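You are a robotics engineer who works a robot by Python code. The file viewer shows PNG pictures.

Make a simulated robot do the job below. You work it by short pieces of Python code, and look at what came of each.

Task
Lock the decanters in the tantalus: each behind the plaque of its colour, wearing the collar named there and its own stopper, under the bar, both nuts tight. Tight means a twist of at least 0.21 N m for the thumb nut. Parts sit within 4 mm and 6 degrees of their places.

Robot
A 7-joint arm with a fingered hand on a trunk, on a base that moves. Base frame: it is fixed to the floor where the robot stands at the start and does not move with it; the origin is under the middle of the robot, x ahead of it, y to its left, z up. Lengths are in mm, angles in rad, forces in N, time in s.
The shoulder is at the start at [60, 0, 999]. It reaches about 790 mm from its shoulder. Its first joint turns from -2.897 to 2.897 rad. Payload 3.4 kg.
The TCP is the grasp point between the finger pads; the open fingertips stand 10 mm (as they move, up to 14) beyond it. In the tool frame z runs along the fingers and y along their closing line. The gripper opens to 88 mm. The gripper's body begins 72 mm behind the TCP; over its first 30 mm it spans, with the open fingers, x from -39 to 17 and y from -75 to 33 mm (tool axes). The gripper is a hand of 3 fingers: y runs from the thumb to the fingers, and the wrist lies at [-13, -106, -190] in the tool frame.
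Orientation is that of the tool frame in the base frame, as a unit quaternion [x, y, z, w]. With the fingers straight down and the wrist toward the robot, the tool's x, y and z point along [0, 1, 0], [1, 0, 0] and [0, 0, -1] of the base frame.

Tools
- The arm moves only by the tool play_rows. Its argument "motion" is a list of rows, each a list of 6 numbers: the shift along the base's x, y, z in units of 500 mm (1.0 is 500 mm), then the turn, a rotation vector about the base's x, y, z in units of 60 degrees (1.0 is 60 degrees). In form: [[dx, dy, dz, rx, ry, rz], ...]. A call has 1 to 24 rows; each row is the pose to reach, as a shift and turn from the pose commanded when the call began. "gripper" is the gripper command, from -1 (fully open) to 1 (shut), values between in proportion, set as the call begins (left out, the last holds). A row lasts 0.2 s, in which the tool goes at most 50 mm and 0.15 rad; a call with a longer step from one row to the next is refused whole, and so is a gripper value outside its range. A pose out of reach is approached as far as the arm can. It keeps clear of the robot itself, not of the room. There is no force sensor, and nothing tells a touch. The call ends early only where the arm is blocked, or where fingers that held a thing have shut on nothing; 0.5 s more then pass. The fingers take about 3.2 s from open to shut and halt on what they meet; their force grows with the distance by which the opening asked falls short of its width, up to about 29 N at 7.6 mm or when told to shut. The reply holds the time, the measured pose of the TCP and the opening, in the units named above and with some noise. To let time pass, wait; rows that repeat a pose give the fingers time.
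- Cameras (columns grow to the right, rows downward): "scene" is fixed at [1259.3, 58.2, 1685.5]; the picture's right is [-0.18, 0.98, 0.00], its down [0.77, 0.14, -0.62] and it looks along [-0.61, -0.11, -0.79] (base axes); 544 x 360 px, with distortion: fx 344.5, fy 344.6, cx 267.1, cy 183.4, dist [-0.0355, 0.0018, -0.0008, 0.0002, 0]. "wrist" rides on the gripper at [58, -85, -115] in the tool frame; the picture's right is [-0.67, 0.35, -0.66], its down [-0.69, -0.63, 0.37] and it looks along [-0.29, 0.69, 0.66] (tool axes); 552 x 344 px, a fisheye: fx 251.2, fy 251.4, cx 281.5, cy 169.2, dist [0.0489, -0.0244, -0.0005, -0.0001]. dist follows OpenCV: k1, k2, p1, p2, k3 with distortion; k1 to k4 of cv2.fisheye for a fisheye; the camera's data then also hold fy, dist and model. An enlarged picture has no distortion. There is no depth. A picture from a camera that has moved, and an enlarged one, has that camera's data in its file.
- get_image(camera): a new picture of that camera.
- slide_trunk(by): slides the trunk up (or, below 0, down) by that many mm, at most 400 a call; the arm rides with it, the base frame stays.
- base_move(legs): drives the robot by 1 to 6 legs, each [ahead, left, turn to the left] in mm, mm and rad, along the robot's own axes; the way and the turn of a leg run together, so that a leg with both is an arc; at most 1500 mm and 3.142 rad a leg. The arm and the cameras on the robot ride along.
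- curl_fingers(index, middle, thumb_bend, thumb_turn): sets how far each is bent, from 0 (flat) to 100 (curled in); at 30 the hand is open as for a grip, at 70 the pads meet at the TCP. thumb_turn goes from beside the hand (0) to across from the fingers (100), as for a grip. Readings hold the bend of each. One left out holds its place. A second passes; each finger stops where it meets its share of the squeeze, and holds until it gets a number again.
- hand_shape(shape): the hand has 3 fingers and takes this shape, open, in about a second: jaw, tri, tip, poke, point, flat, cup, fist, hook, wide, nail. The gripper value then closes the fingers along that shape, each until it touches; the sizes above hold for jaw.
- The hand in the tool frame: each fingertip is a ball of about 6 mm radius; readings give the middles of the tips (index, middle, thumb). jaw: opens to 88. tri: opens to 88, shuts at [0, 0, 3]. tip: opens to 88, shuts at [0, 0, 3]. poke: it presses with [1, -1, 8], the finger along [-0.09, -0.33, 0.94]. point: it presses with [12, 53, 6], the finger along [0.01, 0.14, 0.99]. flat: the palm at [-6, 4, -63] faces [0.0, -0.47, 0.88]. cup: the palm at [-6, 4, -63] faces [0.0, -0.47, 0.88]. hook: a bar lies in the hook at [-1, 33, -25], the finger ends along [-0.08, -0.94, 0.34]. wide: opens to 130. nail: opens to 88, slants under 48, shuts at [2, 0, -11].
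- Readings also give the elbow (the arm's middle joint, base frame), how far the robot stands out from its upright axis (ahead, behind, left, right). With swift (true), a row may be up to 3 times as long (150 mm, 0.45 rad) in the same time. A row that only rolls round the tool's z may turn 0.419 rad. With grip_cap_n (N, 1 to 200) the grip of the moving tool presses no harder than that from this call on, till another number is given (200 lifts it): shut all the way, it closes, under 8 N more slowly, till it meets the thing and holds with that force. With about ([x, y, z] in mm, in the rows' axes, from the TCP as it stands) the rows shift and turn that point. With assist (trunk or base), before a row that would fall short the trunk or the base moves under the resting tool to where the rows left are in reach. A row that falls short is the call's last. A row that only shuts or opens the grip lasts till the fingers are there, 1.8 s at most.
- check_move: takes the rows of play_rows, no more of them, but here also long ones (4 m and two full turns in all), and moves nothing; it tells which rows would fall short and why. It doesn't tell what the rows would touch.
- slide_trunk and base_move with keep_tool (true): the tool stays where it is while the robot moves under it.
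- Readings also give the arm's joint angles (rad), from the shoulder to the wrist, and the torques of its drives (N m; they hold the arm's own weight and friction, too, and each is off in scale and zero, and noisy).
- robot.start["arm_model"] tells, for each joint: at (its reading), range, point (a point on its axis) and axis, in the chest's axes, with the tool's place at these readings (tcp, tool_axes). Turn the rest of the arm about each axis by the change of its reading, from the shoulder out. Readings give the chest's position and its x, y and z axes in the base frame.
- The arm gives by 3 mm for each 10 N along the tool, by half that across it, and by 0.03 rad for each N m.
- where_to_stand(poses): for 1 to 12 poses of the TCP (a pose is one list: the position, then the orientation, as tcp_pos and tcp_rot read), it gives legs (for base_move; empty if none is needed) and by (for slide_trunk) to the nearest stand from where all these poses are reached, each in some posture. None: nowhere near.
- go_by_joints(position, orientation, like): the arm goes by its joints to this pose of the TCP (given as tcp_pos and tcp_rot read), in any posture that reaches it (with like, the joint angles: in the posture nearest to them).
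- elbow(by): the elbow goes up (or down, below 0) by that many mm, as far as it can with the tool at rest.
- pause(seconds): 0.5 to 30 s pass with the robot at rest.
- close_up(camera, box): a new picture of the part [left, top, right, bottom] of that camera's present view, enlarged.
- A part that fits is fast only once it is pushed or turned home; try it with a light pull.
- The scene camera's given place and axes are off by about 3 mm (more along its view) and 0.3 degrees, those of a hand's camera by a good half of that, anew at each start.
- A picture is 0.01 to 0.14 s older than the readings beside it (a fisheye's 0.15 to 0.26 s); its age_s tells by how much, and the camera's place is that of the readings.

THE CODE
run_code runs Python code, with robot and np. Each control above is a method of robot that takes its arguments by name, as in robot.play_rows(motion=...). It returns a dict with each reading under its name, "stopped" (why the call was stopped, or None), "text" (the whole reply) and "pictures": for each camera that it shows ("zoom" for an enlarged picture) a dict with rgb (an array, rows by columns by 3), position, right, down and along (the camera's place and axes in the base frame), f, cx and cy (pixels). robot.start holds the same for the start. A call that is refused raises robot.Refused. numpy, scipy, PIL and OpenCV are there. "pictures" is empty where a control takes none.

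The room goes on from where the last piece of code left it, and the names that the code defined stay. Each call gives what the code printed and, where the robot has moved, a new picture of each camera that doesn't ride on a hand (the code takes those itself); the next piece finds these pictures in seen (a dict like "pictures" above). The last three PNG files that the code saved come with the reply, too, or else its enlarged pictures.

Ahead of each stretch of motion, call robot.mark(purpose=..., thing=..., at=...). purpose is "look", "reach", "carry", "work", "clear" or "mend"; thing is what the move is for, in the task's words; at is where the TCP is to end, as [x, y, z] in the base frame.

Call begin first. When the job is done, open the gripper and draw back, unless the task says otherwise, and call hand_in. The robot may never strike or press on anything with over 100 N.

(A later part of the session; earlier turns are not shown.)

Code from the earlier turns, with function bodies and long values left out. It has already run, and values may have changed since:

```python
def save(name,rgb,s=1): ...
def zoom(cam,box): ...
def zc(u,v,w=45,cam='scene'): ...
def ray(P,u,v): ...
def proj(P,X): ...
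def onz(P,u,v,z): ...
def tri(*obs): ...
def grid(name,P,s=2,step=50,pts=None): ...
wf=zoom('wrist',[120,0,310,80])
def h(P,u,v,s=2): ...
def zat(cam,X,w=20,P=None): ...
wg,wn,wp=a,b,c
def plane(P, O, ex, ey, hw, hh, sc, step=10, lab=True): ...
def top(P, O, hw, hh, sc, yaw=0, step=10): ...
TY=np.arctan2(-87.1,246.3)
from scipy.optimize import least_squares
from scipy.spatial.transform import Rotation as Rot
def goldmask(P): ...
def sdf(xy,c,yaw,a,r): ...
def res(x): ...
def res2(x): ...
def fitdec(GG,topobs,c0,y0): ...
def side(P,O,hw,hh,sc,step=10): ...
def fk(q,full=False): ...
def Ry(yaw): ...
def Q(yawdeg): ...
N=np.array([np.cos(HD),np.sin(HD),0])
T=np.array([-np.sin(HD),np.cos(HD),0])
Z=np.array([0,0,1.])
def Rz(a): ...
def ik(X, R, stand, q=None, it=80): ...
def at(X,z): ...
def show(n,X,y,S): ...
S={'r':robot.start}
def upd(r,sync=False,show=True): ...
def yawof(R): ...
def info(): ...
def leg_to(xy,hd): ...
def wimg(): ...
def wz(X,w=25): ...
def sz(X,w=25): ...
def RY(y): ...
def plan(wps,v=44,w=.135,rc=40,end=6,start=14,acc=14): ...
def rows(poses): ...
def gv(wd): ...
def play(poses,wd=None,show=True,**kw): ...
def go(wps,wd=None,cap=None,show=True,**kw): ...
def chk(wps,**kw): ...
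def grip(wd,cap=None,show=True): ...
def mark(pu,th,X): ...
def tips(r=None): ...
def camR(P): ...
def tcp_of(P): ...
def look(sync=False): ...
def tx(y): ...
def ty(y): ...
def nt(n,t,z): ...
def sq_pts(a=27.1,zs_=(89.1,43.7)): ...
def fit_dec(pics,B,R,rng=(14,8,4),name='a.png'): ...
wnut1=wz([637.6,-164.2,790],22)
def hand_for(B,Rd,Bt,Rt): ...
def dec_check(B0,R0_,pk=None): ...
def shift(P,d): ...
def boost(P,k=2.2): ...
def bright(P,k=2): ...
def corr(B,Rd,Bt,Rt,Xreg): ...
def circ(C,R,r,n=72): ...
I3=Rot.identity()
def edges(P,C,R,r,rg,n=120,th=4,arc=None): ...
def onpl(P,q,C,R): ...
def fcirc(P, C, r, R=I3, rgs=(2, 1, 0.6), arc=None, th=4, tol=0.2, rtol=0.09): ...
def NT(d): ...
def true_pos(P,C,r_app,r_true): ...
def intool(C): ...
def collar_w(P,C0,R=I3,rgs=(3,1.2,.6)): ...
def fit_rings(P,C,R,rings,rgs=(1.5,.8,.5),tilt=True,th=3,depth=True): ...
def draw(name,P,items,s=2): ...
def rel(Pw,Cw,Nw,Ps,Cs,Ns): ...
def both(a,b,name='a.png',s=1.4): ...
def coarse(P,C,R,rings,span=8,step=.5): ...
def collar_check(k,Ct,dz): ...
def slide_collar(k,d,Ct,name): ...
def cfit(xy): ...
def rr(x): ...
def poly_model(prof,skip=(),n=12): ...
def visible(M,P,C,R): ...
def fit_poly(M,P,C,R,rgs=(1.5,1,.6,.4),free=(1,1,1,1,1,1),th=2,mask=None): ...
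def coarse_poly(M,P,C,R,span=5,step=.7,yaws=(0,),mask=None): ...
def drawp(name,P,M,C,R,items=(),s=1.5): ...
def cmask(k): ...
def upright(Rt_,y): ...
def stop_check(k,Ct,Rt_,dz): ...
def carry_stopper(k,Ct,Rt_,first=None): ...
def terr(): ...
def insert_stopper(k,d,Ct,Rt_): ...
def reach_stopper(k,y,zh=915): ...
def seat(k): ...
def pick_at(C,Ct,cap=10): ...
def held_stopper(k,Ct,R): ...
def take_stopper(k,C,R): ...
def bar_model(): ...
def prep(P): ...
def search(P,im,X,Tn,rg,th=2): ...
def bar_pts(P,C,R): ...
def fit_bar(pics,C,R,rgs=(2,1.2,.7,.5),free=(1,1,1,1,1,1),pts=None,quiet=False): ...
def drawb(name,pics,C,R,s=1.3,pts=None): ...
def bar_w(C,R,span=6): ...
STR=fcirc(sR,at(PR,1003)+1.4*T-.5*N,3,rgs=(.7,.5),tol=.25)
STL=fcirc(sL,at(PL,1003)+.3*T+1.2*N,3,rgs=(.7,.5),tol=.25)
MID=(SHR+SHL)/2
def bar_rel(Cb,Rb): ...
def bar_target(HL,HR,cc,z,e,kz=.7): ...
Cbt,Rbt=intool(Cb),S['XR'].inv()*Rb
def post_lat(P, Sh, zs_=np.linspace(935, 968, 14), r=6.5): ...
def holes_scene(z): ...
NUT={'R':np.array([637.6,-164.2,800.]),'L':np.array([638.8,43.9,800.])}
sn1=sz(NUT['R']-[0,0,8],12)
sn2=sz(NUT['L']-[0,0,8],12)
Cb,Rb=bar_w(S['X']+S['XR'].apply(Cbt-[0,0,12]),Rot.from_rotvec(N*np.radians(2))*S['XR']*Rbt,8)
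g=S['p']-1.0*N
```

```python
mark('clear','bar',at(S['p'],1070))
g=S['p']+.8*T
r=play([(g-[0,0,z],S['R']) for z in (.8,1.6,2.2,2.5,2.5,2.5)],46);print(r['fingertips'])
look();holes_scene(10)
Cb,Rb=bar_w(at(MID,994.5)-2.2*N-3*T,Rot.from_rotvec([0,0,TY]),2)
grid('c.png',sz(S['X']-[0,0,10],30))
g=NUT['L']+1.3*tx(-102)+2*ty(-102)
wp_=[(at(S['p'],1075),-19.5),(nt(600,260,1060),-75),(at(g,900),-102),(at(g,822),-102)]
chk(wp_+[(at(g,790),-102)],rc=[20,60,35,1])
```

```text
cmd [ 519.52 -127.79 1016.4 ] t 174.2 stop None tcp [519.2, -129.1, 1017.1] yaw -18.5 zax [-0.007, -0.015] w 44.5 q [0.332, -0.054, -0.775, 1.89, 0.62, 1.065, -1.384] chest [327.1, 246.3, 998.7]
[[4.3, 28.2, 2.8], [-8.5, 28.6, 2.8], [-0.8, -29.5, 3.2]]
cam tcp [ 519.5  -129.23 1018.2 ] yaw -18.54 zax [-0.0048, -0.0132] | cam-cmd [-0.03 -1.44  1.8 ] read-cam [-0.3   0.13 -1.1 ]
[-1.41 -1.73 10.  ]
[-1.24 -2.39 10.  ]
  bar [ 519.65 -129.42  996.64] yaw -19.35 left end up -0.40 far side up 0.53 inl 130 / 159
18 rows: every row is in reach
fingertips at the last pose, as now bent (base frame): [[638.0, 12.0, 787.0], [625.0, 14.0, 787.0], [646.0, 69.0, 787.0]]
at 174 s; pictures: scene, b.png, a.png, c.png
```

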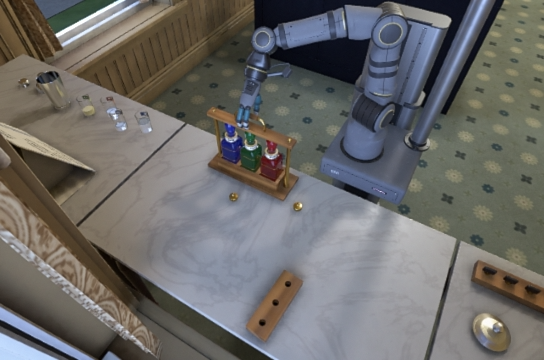

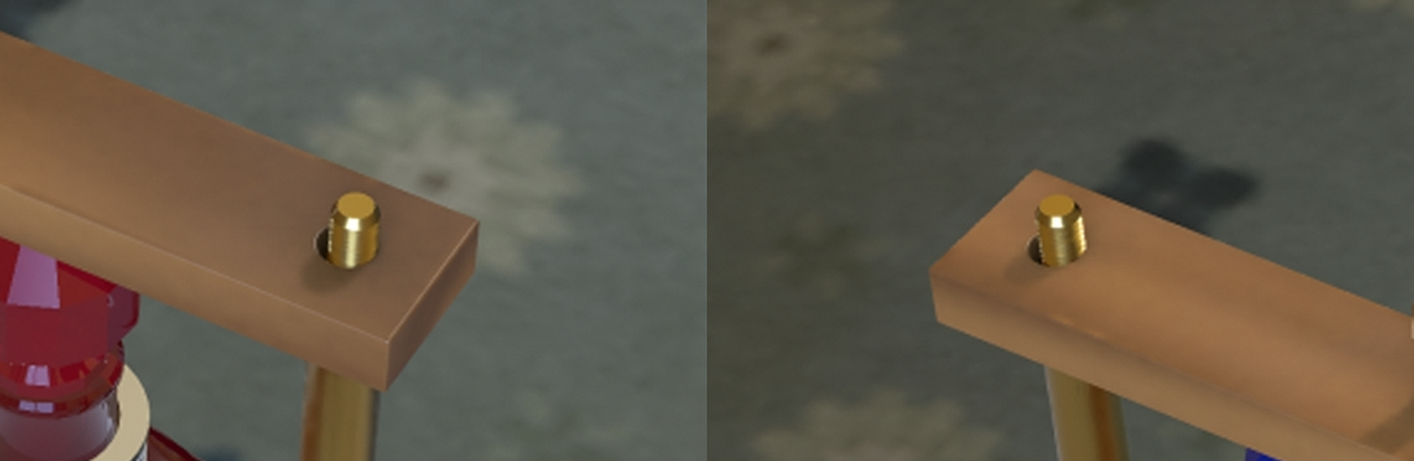

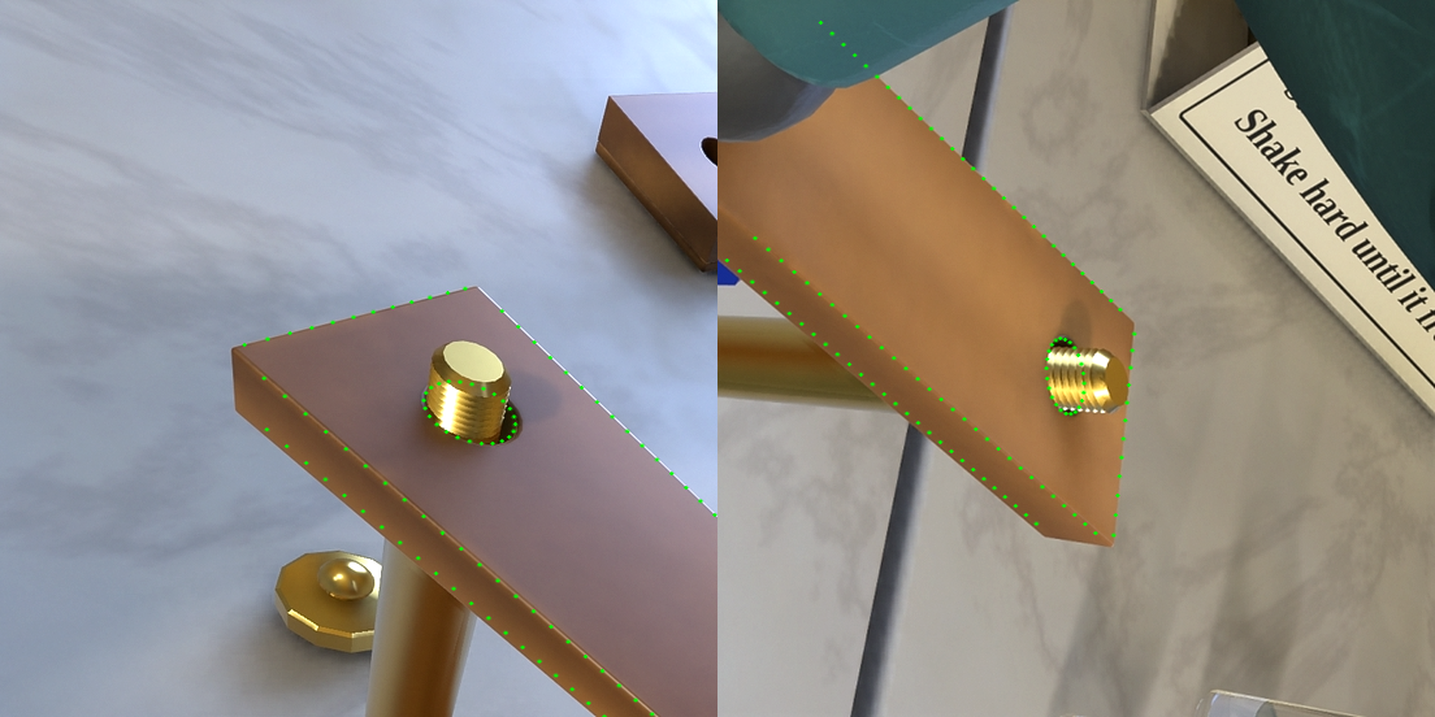

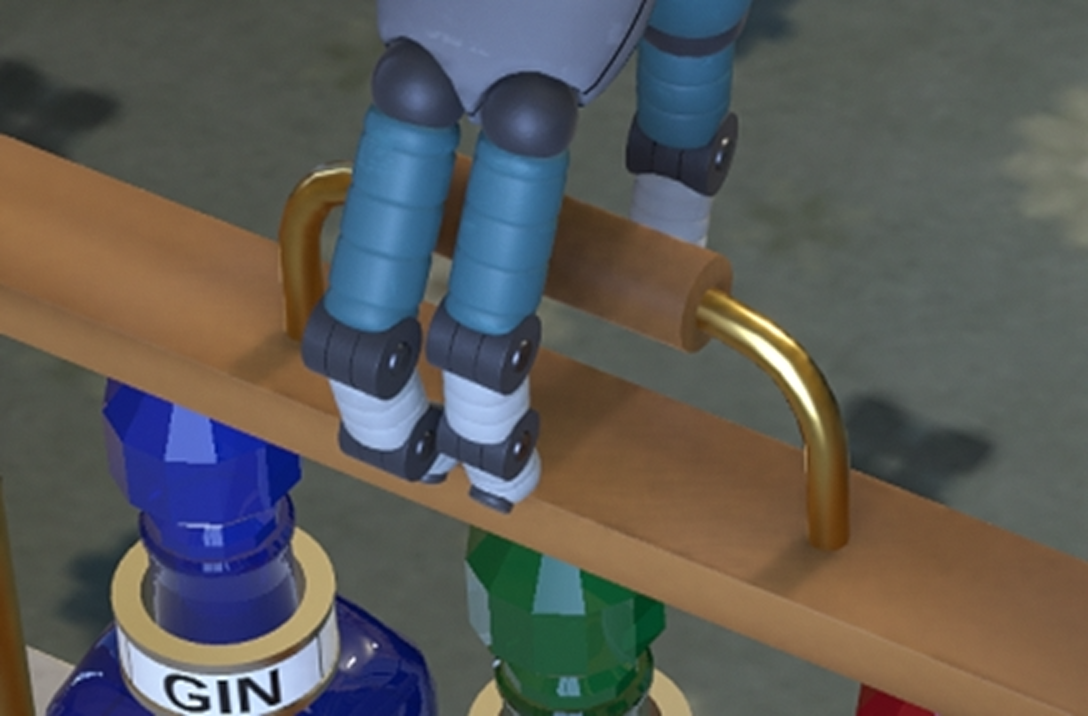

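```python
mark('reach','left thumb nut',at(NUT['L'],792))
wp_=[(at(S['p'],1075),-19.5),(nt(605,268,1060),-80),(at(g,900),-102),(at(g,822),-102)]
go(wp_,rc=[20,50,35],wd=48)
look();a=wz(at(NUT['L'],792),50);b=sz(NUT['L']+[0,0,10],30);grid('a.png',bright(a,1.2));grid('b.png',b)
```

```text
cmd [639.66  41.67 822.  ] t 178.1 stop None tcp [639.0, 41.5, 821.8] yaw -101.8 zax [-0.0, -0.004] w 46.7 q [0.956, 0.309, 1.047, 2.396, -1.203, 1.011, 2.407] chest [327.4, 246.5, 998.5]
cam tcp [637.42  41.72 820.45] yaw -101.89 zax [-0.002, -0.0001] | cam-cmd [-2.23  0.05 -1.55] read-cam [ 1.58 -0.22  1.35]
at 178 s; pictures: scene, a.png, b.png
```

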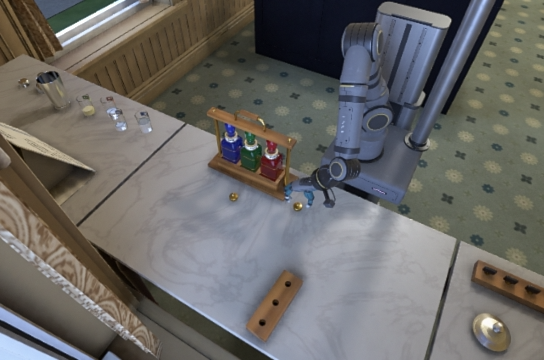

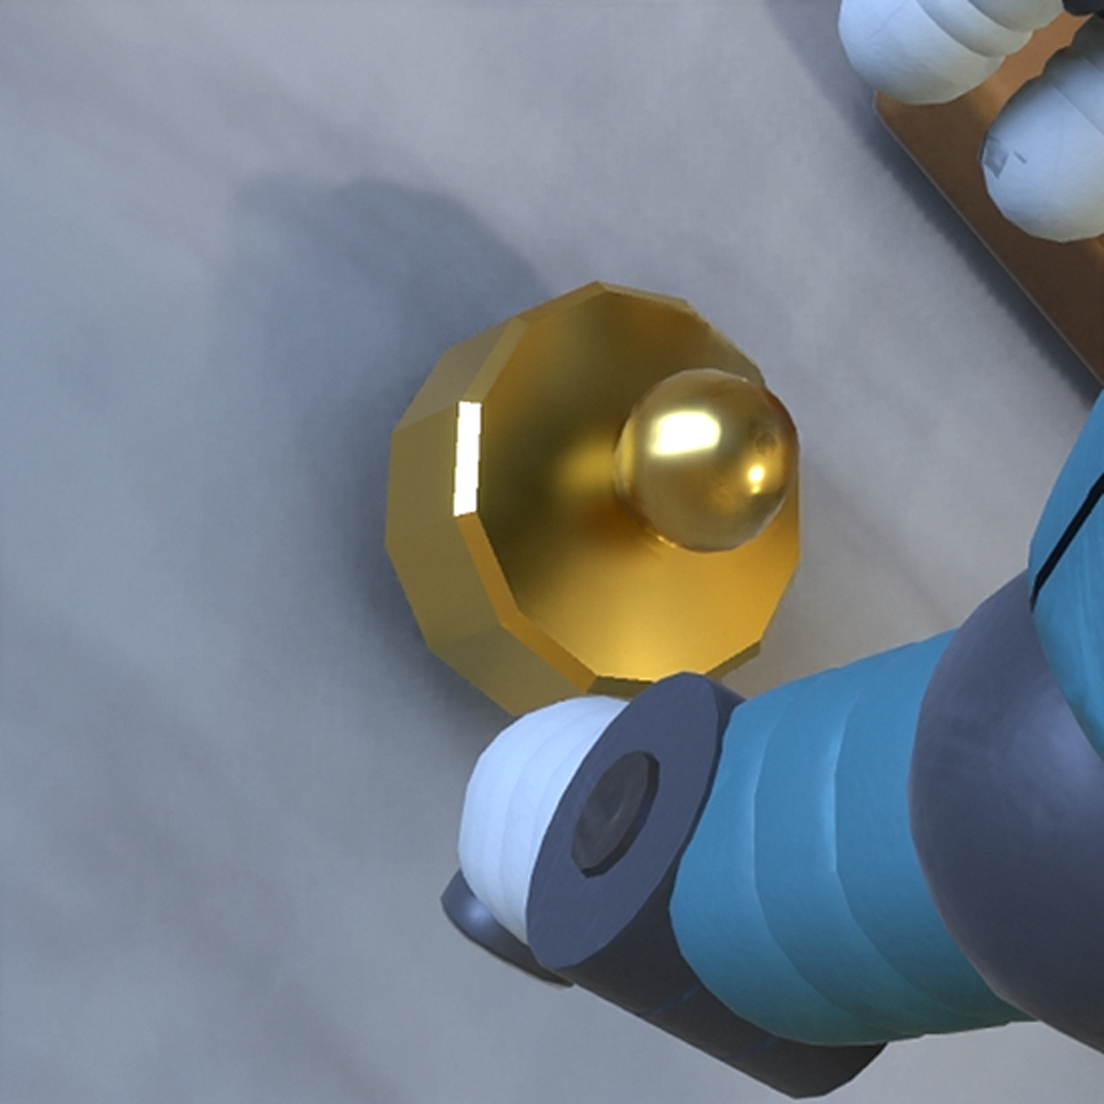

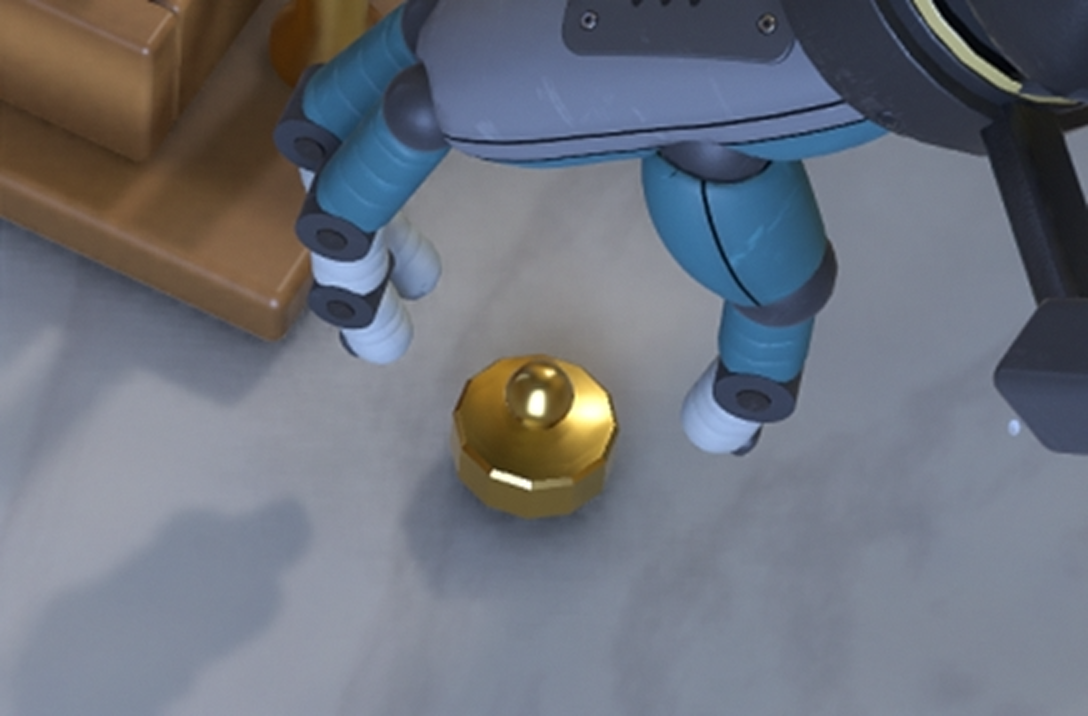

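```python
V={'top':{0:(604,290),1:(529,325),2:(481,402),3:(477,512),4:(518,611),5:(597,676),7:(763,640),8:(800,560)},
   'out':{0:(598,281),1:(514,316),2:(458,401),3:(453,516),4:(501,625),5:(588,692),-1:(685,300),7:(762,655)},
   'bot':{1:(445,353),2:(392,433),3:(385,544),4:(429,650),5:(513,715)}}
def rr(x):
    R=Rot.from_rotvec([0,0,x[3]]);D={'top':(x[4],0),'out':(14.5,x[5]),'bot':(14.5,x[6])};o=[]
    for n_,vs in V.items():
        for k,q in vs.items():
            t=k*np.pi/6;o+=list(proj(a,x[:3]+R.apply([D[n_][0]*np.cos(t),D[n_][0]*np.sin(t),D[n_][1]]))[0]-h(a,*q)[1:])
    return o+list(proj(a,x[:3]+[0,0,x[7]])[0]-h(a,707,460)[1:])
s=least_squares(rr,[638,43,792,np.radians(-57),13.6,-1,-10,8]);x=s.x;print(x,np.degrees(x[3]),np.std(s.fun),intool(x[:3]))
NX=x.copy()
ballw=x[:3]+[0,0,x[7]];balls=onz(*h(b,539,395),ballw[2]);bb=shift(b,ballw-balls);print(ballw-balls)
for n_,qa,qb in (('index',(922,20),(379,331)),('middle',(1065,157),(410,268)),('thumb',(572,822),(716,418))):
    X,er=tri(h(a,*qa),h(bb,*qb));print(n_,intool(X),er)
print(S['r']['fingertips'])
MNUT=poly_model([(x[4],0),(14.5,x[5]),(14.5,x[6])])
Cn,Rn=fit_poly(MNUT,a,x[:3],Rot.from_rotvec([0,0,x[3]]),rgs=(.5,.4));print(intool(Cn))
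save('a.png',np.hstack([side(wn,at(NUT['R'],790),22,30,12,5),side(wf,at(NUT['L'],790),22,30,12,5)]))
```

```text
[636.09  40.96 794.03  -0.98  13.55  -0.95  -9.98   7.11] -55.99937436719846 0.6907237806719937 [-1.09  1.   26.42]
[-4.1 -2.9  0. ]
index [ 7.59 28.12  3.3 ] [0.1, 0.1]
middle [-6.43 27.55  2.41] [0.0, 0.0]
thumb [  2.53 -30.8    3.95] [0.0, 0.0]
[[4.4, 28.6, 3.0], [-8.8, 29.9, 2.5], [-0.2, -29.7, 3.2]]
  poly [636.11  40.91 793.92] tilt n,t [ 0.04 -0.4 ] inl 96 / 104 / 111
[-1.07  1.05 26.53]
at 178 s; pictures: a.png
```

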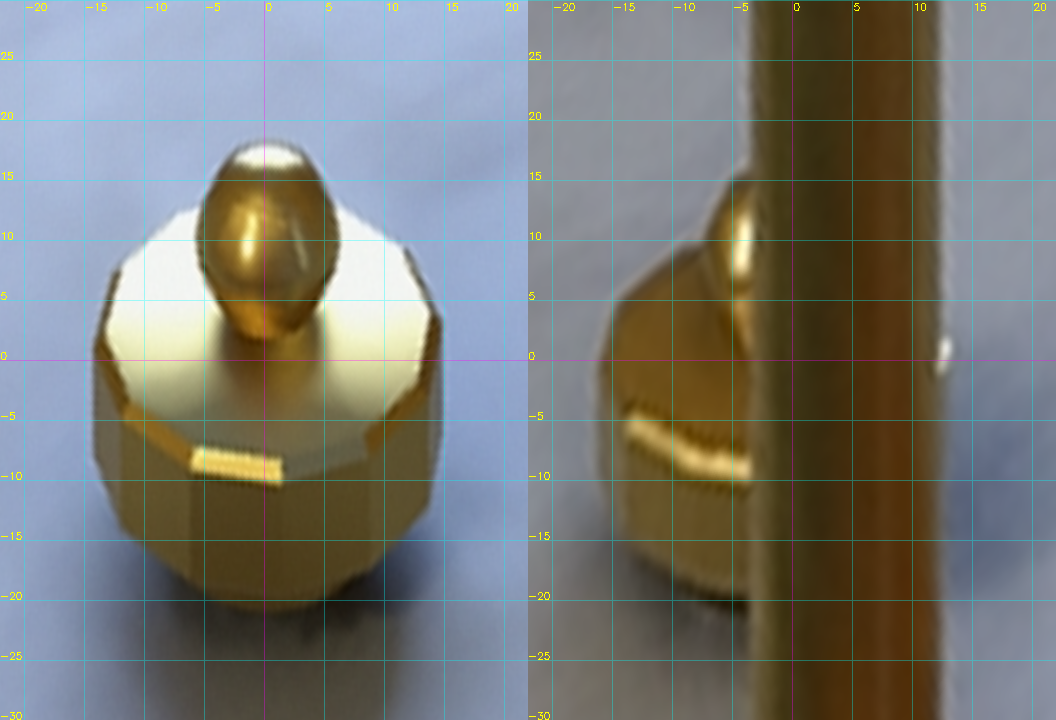

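```python
gold=lambda v:(v[...,0]>1.35*v[...,2]+3)&(v[...,1]>1.15*v[...,2])
def nut_w(C0,R0_,span=3,yaws=(-6,-3,0,3,6),name='a.png',free=(1,1,1,1,1,1)):
    a=bright(wz(S['X']+S['XR'].apply([0,0,4]),55),1.2);S['a']=a
    C0,R0_=coarse_poly(MNUT,a,C0,R0_,span,.5,yaws)
    C,R=fit_poly(MNUT,a,C0,R0_,rgs=(.6,.45,.35,.3),free=free);drawp(name,a,MNUT,C,R,s=1.5)
    m=R.as_matrix();ang=np.degrees(np.arctan2(m[1,0],m[0,0]))
    print('nut in tool',intool(C),'ang %.1f'%ang,'rel hand %.1f'%((ang-yawof(S['XR']))%30));return C,R
r=pick_at(Cn,[1.3,-2.5,-2],cap=10)
look();Cn,Rn=nut_w(S['X']+S['XR'].apply([1.3,-2.5,-2]),Rn)
grid('b.png',sz(NUT['L']+[0,0,5],25))
```

```text
track err [-1.22 -0.42 -1.24]
d [ -4.14  -2.98 -29.52]
cmd [635.52  38.7  792.48] t 181.2 stop None tcp [634.6, 38.7, 792.7] yaw -101.8 zax [-0.0, -0.004] w 21.0 q [0.881, 0.422, 0.944, 2.409, -1.347, 1.019, 2.531] chest [327.5, 246.4, 998.5]
[[6.1, 16.7, 3.6], [-9.2, 15.2, 2.6], [0.0, -18.7, 2.0]] [60.0, 62.0, 59.0, 100.0]
cam tcp [633.82  38.38 793.01] yaw -101.82 zax [-0.0008, -0.0006] | cam-cmd [-1.7  -0.32  0.52] read-cam [ 0.78  0.32 -0.31]
  poly [637.49  39.55 796.36] tilt n,t [ 0.96 -0.87] inl 76 / 85 / 108
nut in tool [ 3.34 -1.89 -3.35] ang -54.3 rel hand 17.5
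at 181 s; pictures: scene, a.png, b.png
```

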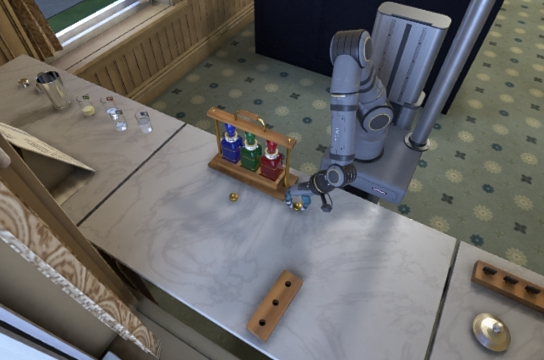

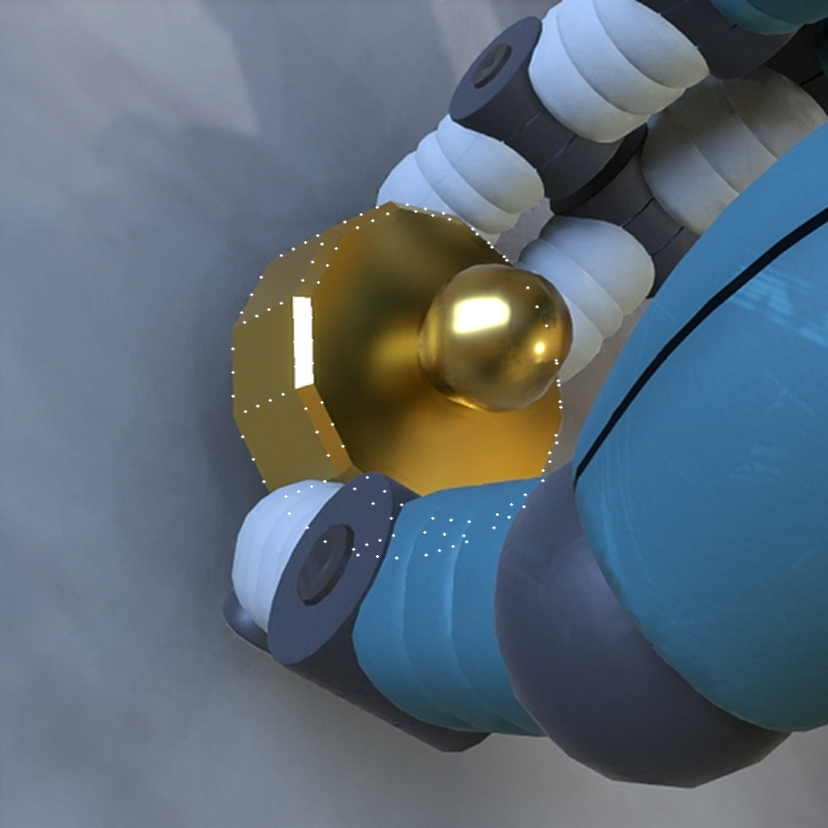

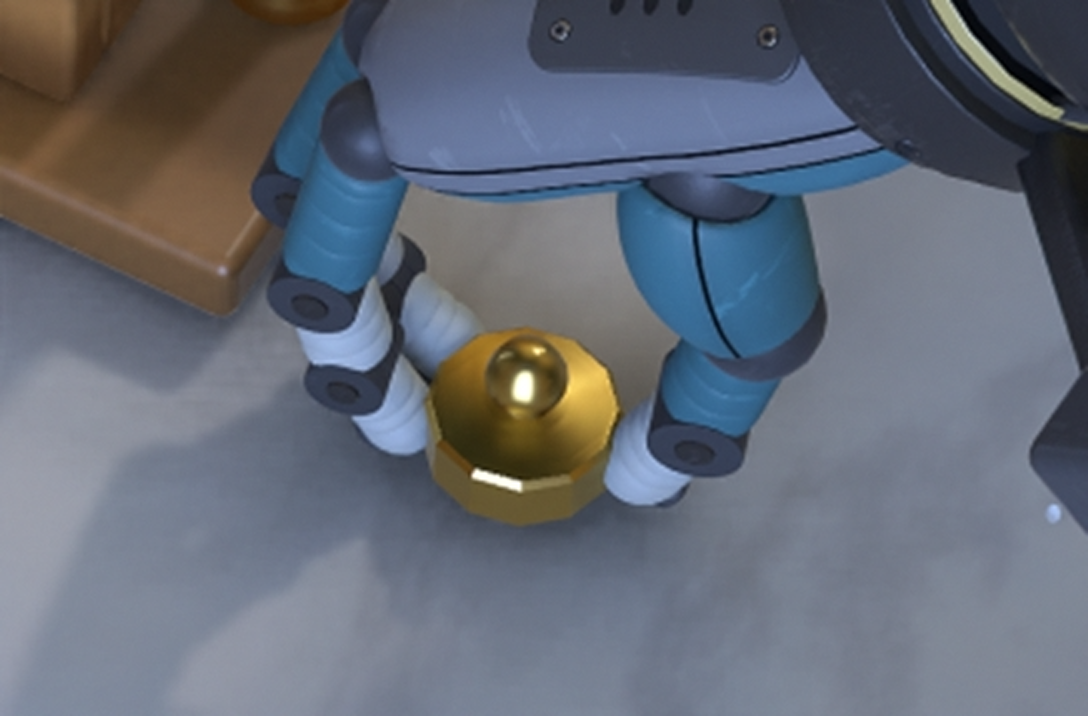

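```python
Nt,Nr=intool(Cn),S['XR'].inv()*Rn
STUD={'L':STL[0].copy(),'R':STR[0].copy()}
OFF=np.array([-2.2,-2.2,2.0])   # command frame minus scene frame
def nut_pose(k,y,ztop,Nt,off=None):
    R=RY(y);return STUD[k]+(OFF if off is None else off)+[0,0,ztop]-R.apply(Nt),R
mark('carry','left thumb nut',at(STUD['L'],1010))
g,Rg=nut_pose('L',-40,36,Nt)
wp_=[(at(S['p']+6*T+4*N,900),None),(at(S['p']+6*T+4*N,1055),-72),(at(g,1055),-45),(g,-40)]
ps=plan(wp_,rc=[30,35,12])
print(robot.check_move(motion=rows(ps[::2]+[nut_pose('L',y,20,Nt) for y in (-10,20,50,75,45,0,-50,-100,-130,-150,-170,-190)]))['text'])
go(wp_,rc=[30,35,12],v=38,start=5,acc=9,end=5)
def nut_rel(k,Nt,Nr,dz):
    look();Cw,Rw=nut_w(S['X']+S['XR'].apply(Nt),S['XR']*Nr,2,(-3,0,3),'c.png')
    a=bright(wz(Cw-[0,0,dz*.6],62),1.2);b=sz(STUD[k]+[0,0,dz*.6],22)
    C0,_=coarse_poly(MNUT,b,STUD[k]+[0,0,dz],Rw,6,.5,mask=gold);Cs,_=fit_poly(MNUT,b,C0,Rw,rgs=(.8,.6,.5),free=(1,1,0,0,0,0),mask=gold)
    RG=[(3,0,None)];Nw,_=fit_rings(a,coarse(a,Cw-(Cs-STUD[k]),I3,RG,4,.3),I3,RG,tilt=False,depth=False,rgs=(.5,.4))
    d=rel(a,Cw,Nw,b,Cs,STUD[k]);e=terr()
    drawp('a.png',a,MNUT,Cw,Rw,[(Nw,I3,RG,(0,255,0))]);drawp('b.png',b,MNUT,Cs,Rw,[(STUD[k],I3,RG,(0,255,0))])
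    off=S['p']+e+S['R'].apply(intool(Cw))-(STUD[k]+d);print('OFF here',off)
    return d,e,intool(Cw),S['XR'].inv()*Rw,off
d,e,Nt,Nr,off=nut_rel('L',Nt,Nr,36);OL={-40:off}
```

```text
every row is in reach
fingertips at the last pose, as now bent (base frame): [[543.0, -5.0, 1018.0], [548.0, 9.0, 1019.0], [580.0, -6.0, 1020.0]]
cmd [ 561.37   -9.05 1037.65] t 187.4 stop None tcp [562.0, -10.4, 1039.5] yaw -40.1 zax [0.001, 0.003] w 18.0 q [-0.77, -1.166, -0.747, 2.281, -1.042, 1.279, 0.572] chest [326.4, 246.1, 999.5]
cam tcp [ 561.53   -9.65 1039.76] yaw -40.20 zax [0.0021, 0.003] | cam-cmd [ 0.16 -0.6   2.11] read-cam [ 0.47 -0.75 -0.26]
  poly [ 562.29   -5.7  1042.58] tilt n,t [ 0.66 -1.42] inl 76 / 94 / 108
nut in tool [ 3.51 -1.97 -2.8 ] ang 7.7 rel hand 17.9
  poly [ 563.27   -3.59 1039.  ] tilt n,t [ 0.66 -1.42] inl 46 / 59 / 112
  fit [ 562.78   -5.09 1006.58] tilt n,t [0. 0.] inl 109 / 112
offset n,t,z: wrist [-0.39 -0.56 36.33] scene [-0.4  -0.65 36.38] l,m -0.3 0.4
track err [ 0.73 -0.75  1.46]
OFF here [-1.14 -2.52  2.55]
at 187 s; pictures: scene, c.png, a.png, b.png
```

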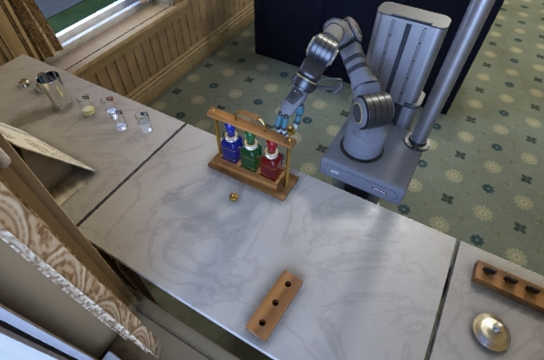

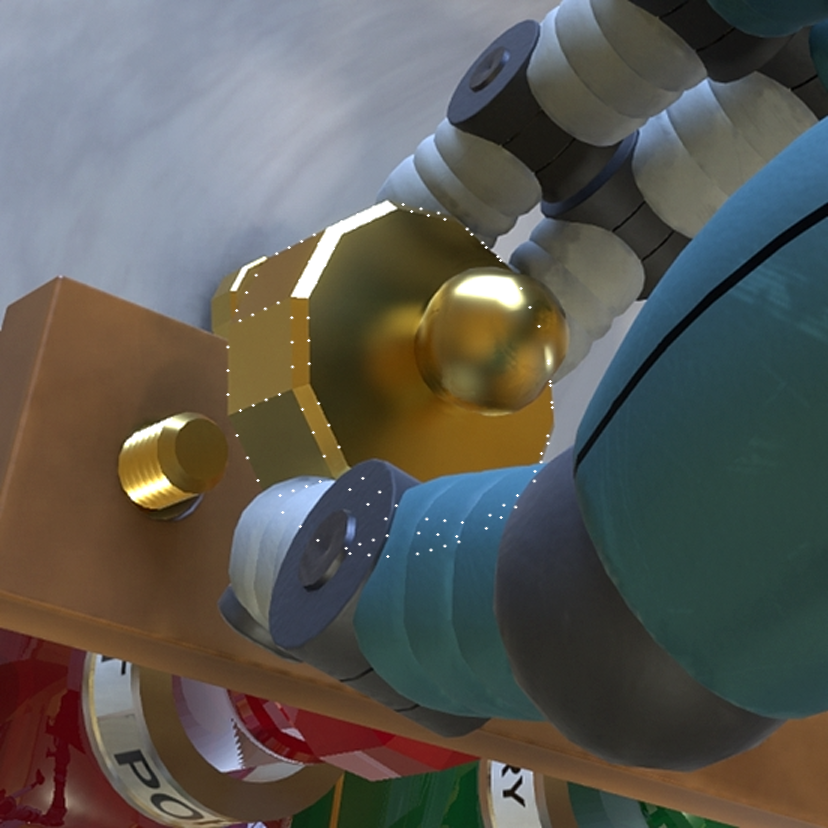

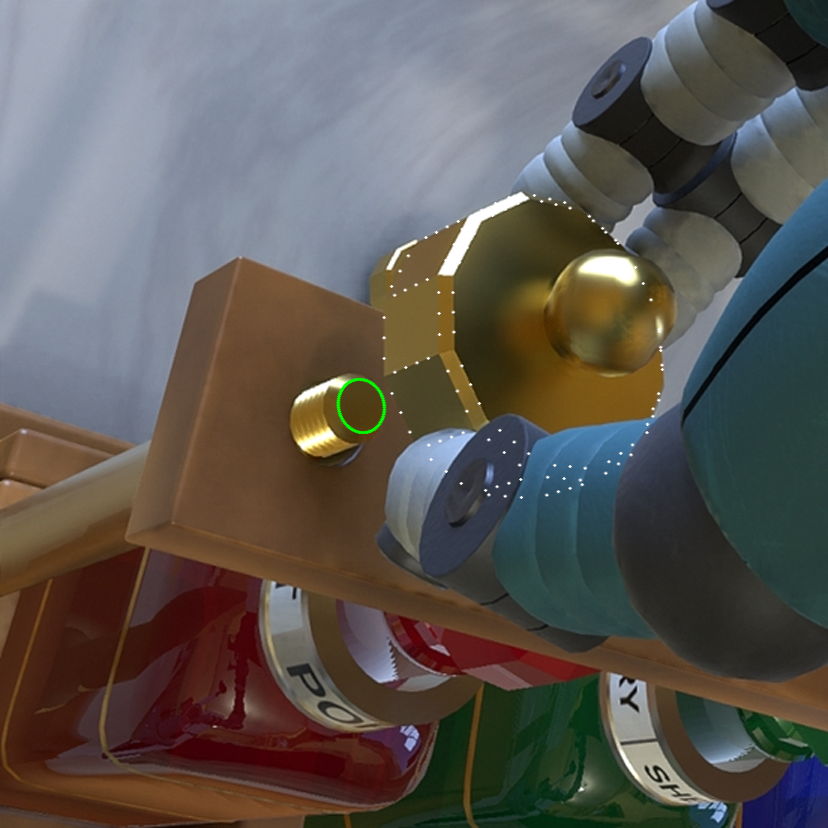

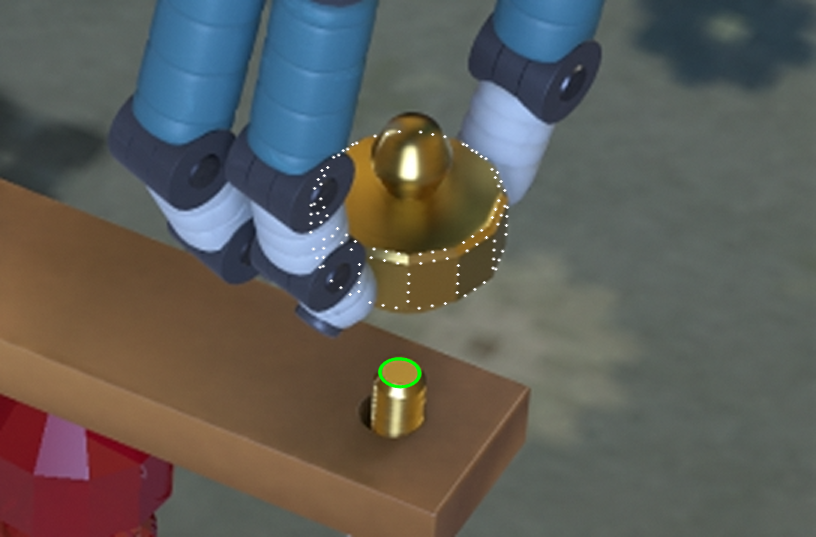

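```python
def level_corr(Nr,k=.7):
    z=(RY(0)*Nr).apply(Z);return RY(0).inv()*Rot.from_rotvec(np.cross(z,Z)*k)*RY(0)
LC=level_corr(Nr)
def spin(k,y0,y1,z0,z1,Nt,offf,step=7.8,blend=4):
    n=max(2,int(np.ceil(abs(y1-y0)/step))+1);w=np.ones(n);w[0]=w[-1]=.5;u=np.cumsum(w)/w.sum()
    def pose(t):
        y=y0+(y1-y0)*t;R=RY(y)*LC;return STUD[k]+offf(y)+[0,0,z0+(z1-z0)*t]-R.apply(Nt),R
    X0,R0_=pose(0);dx=S['p']-X0;dr=(R0_.inv()*S['R']).as_rotvec();out=[]
    for i,t in enumerate(u):
        X,R=pose(t);f=max(0,1-(i+1)/min(blend,n));out.append((X+dx*f,R*Rot.from_rotvec(dr*f)))
    return out
OFF=off.copy()
print(robot.check_move(motion=rows(spin('L',-40,110,36,20,Nt,lambda y:OFF,15)))['text'])
play(spin('L',-40,25,36,36,Nt,lambda y:OFF))
d,e,Nt2,Nr,off=nut_rel('L',Nt,Nr,36);OL[25]=off
```

```text
every row is in reach
fingertips at the last pose, as now bent (base frame): [[556.0, 10.0, 1019.0], [569.0, 13.0, 1019.0], [572.0, -21.0, 1020.0]]
cmd [ 566.46   -7.96 1038.81] t 189.9 stop None tcp [567.2, -10.1, 1038.7] yaw 25.2 zax [0.016, -0.001] w 18.1 q [-0.983, -1.194, -1.026, 1.946, -0.539, 1.405, -0.761] chest [326.5, 245.9, 999.3]
cam tcp [ 565.72   -9.7  1036.48] yaw 25.08 zax [0.016, -0.0029] | cam-cmd [-0.74 -1.74 -2.33] read-cam [ 1.48 -0.4   2.22]
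  poly [ 562.14   -7.14 1039.31] tilt n,t [-1.66  1.33] inl 77 / 84 / 111
nut in tool [ 3.8  -2.12 -2.89] ang 72.4 rel hand 17.3
  poly [ 567.68   -3.92 1039.  ] tilt n,t [-1.66  1.33] inl 37 / 37 / 112
  fit [ 560.29   -6.13 1003.31] tilt n,t [0. 0.] inl 105 / 115
offset n,t,z: wrist [ 2.67 -0.21 35.11] scene [ 2.61 -0.06 35.1 ] l,m 0.9 -0.9
track err [ 0.77 -1.72 -1.5 ]
OFF here [-3.68 -3.19  2.03]
at 190 s; pictures: scene, c.png, a.png, b.png
```

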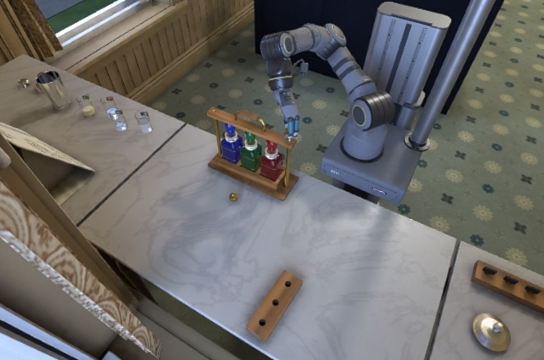

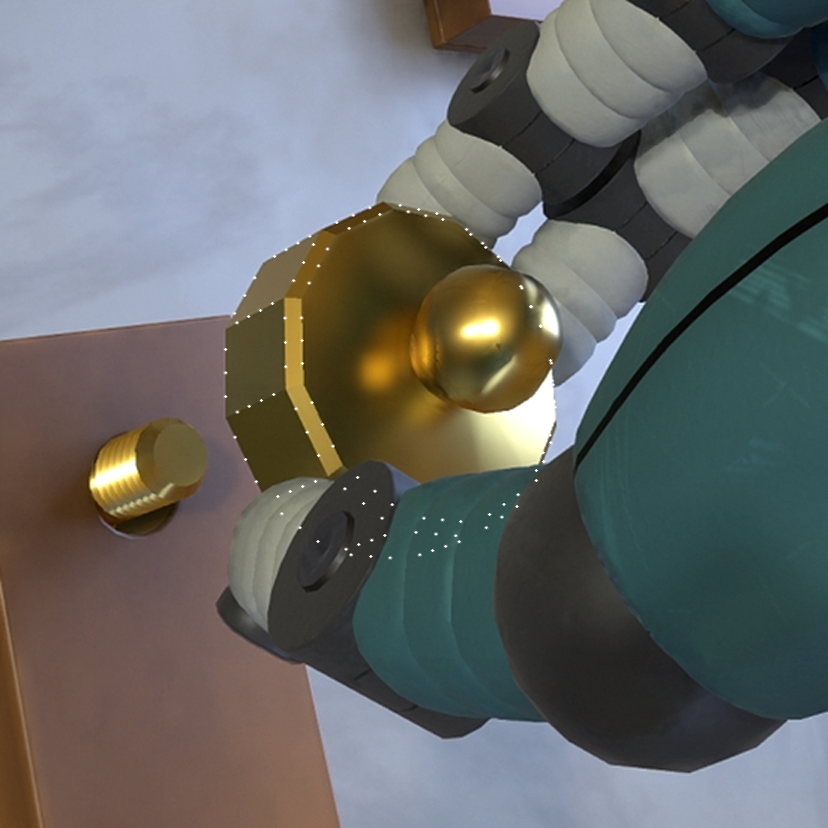

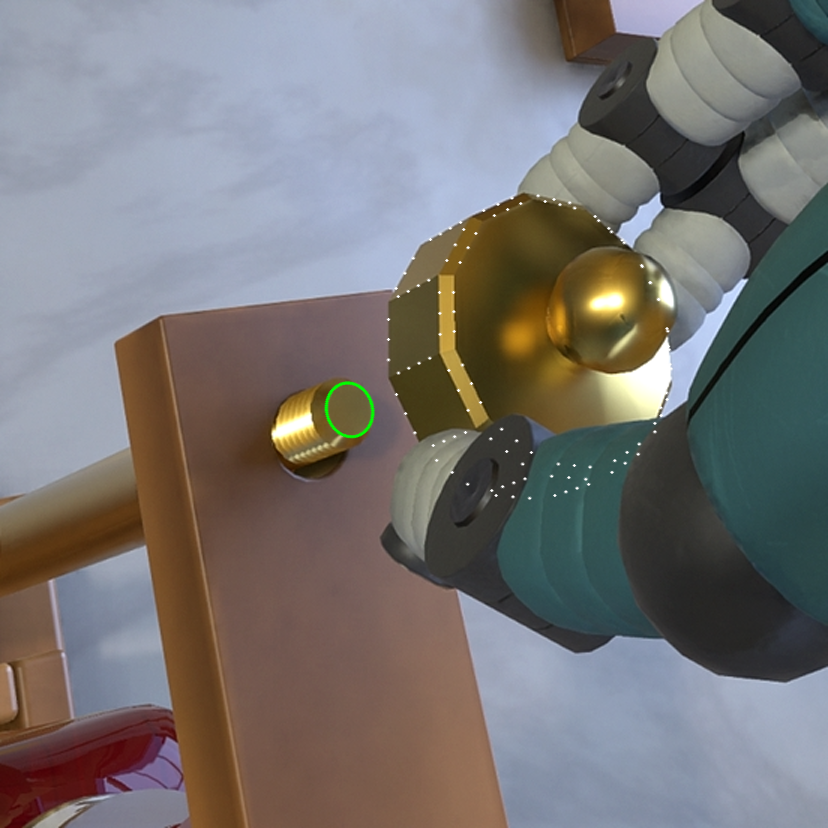

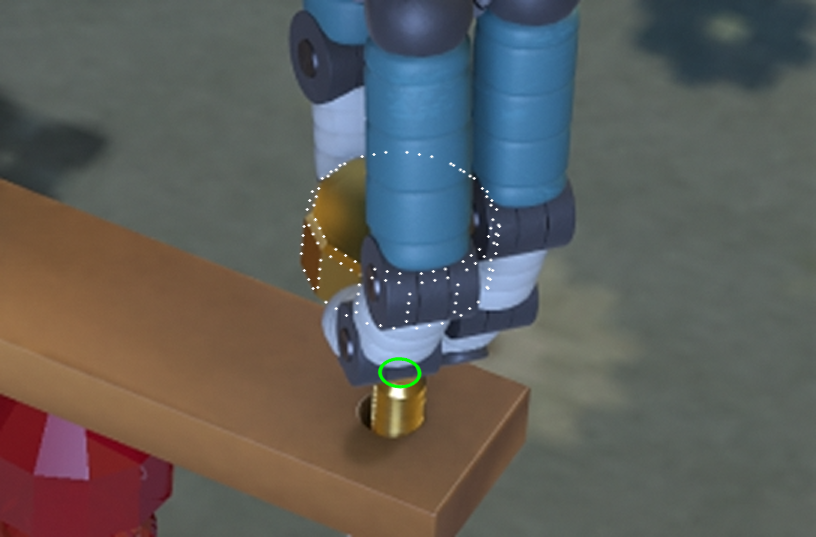

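```python
DL=np.array([2.3,-1.0,0])
O0=np.mean([OL[y]-RY(y).apply(DL) for y in OL],0);print(O0)
offf=lambda y:O0+RY(y).apply(DL)
Nt=Nt2;LC=level_corr(Nr,.6)
play(spin('L',25,100,36,34,Nt,offf))
d,e,Nt2,Nr,off=nut_rel('L',Nt,Nr,34);OL[100]=off;print('model',offf(100))
```

```text
[-1.83 -4.89  2.29]
cmd [ 563.68   -6.6  1036.35] t 192.7 stop None tcp [563.6, -9.4, 1035.7] yaw 100.1 zax [-0.018, 0.004] w 19.0 q [-1.457, -0.874, -1.457, 1.543, -0.284, 2.011, -1.979] chest [328.8, 245.6, 999.7]
cam tcp [ 563.78   -8.27 1035.77] yaw 99.88 zax [-0.018, 0.0034] | cam-cmd [ 0.09 -1.67 -0.58] read-cam [-0.18 -1.13 -0.07]
  poly [ 560.48  -11.59 1039.31] tilt n,t [-0.25  0.06] inl 76 / 86 / 111
nut in tool [ 3.88 -2.69 -3.48] ang 146.3 rel hand 16.4
  poly [ 565.88   -4.97 1037.  ] tilt n,t [-0.25  0.06] inl 70 / 84 / 112
  fit [ 558.42  -10.84 1005.31] tilt n,t [0. 0.] inl 57 / 83
offset n,t,z: wrist [ 2.18 -0.57 34.82] scene [ 2.67 -1.01 34.54] l,m -0.8 0.5
track err [ 0.74 -2.13 -1.12]
OFF here [-5.91 -7.55  1.08]
model [-3.92 -6.27  2.29]
at 193 s; pictures: scene, c.png, a.png, b.png
```

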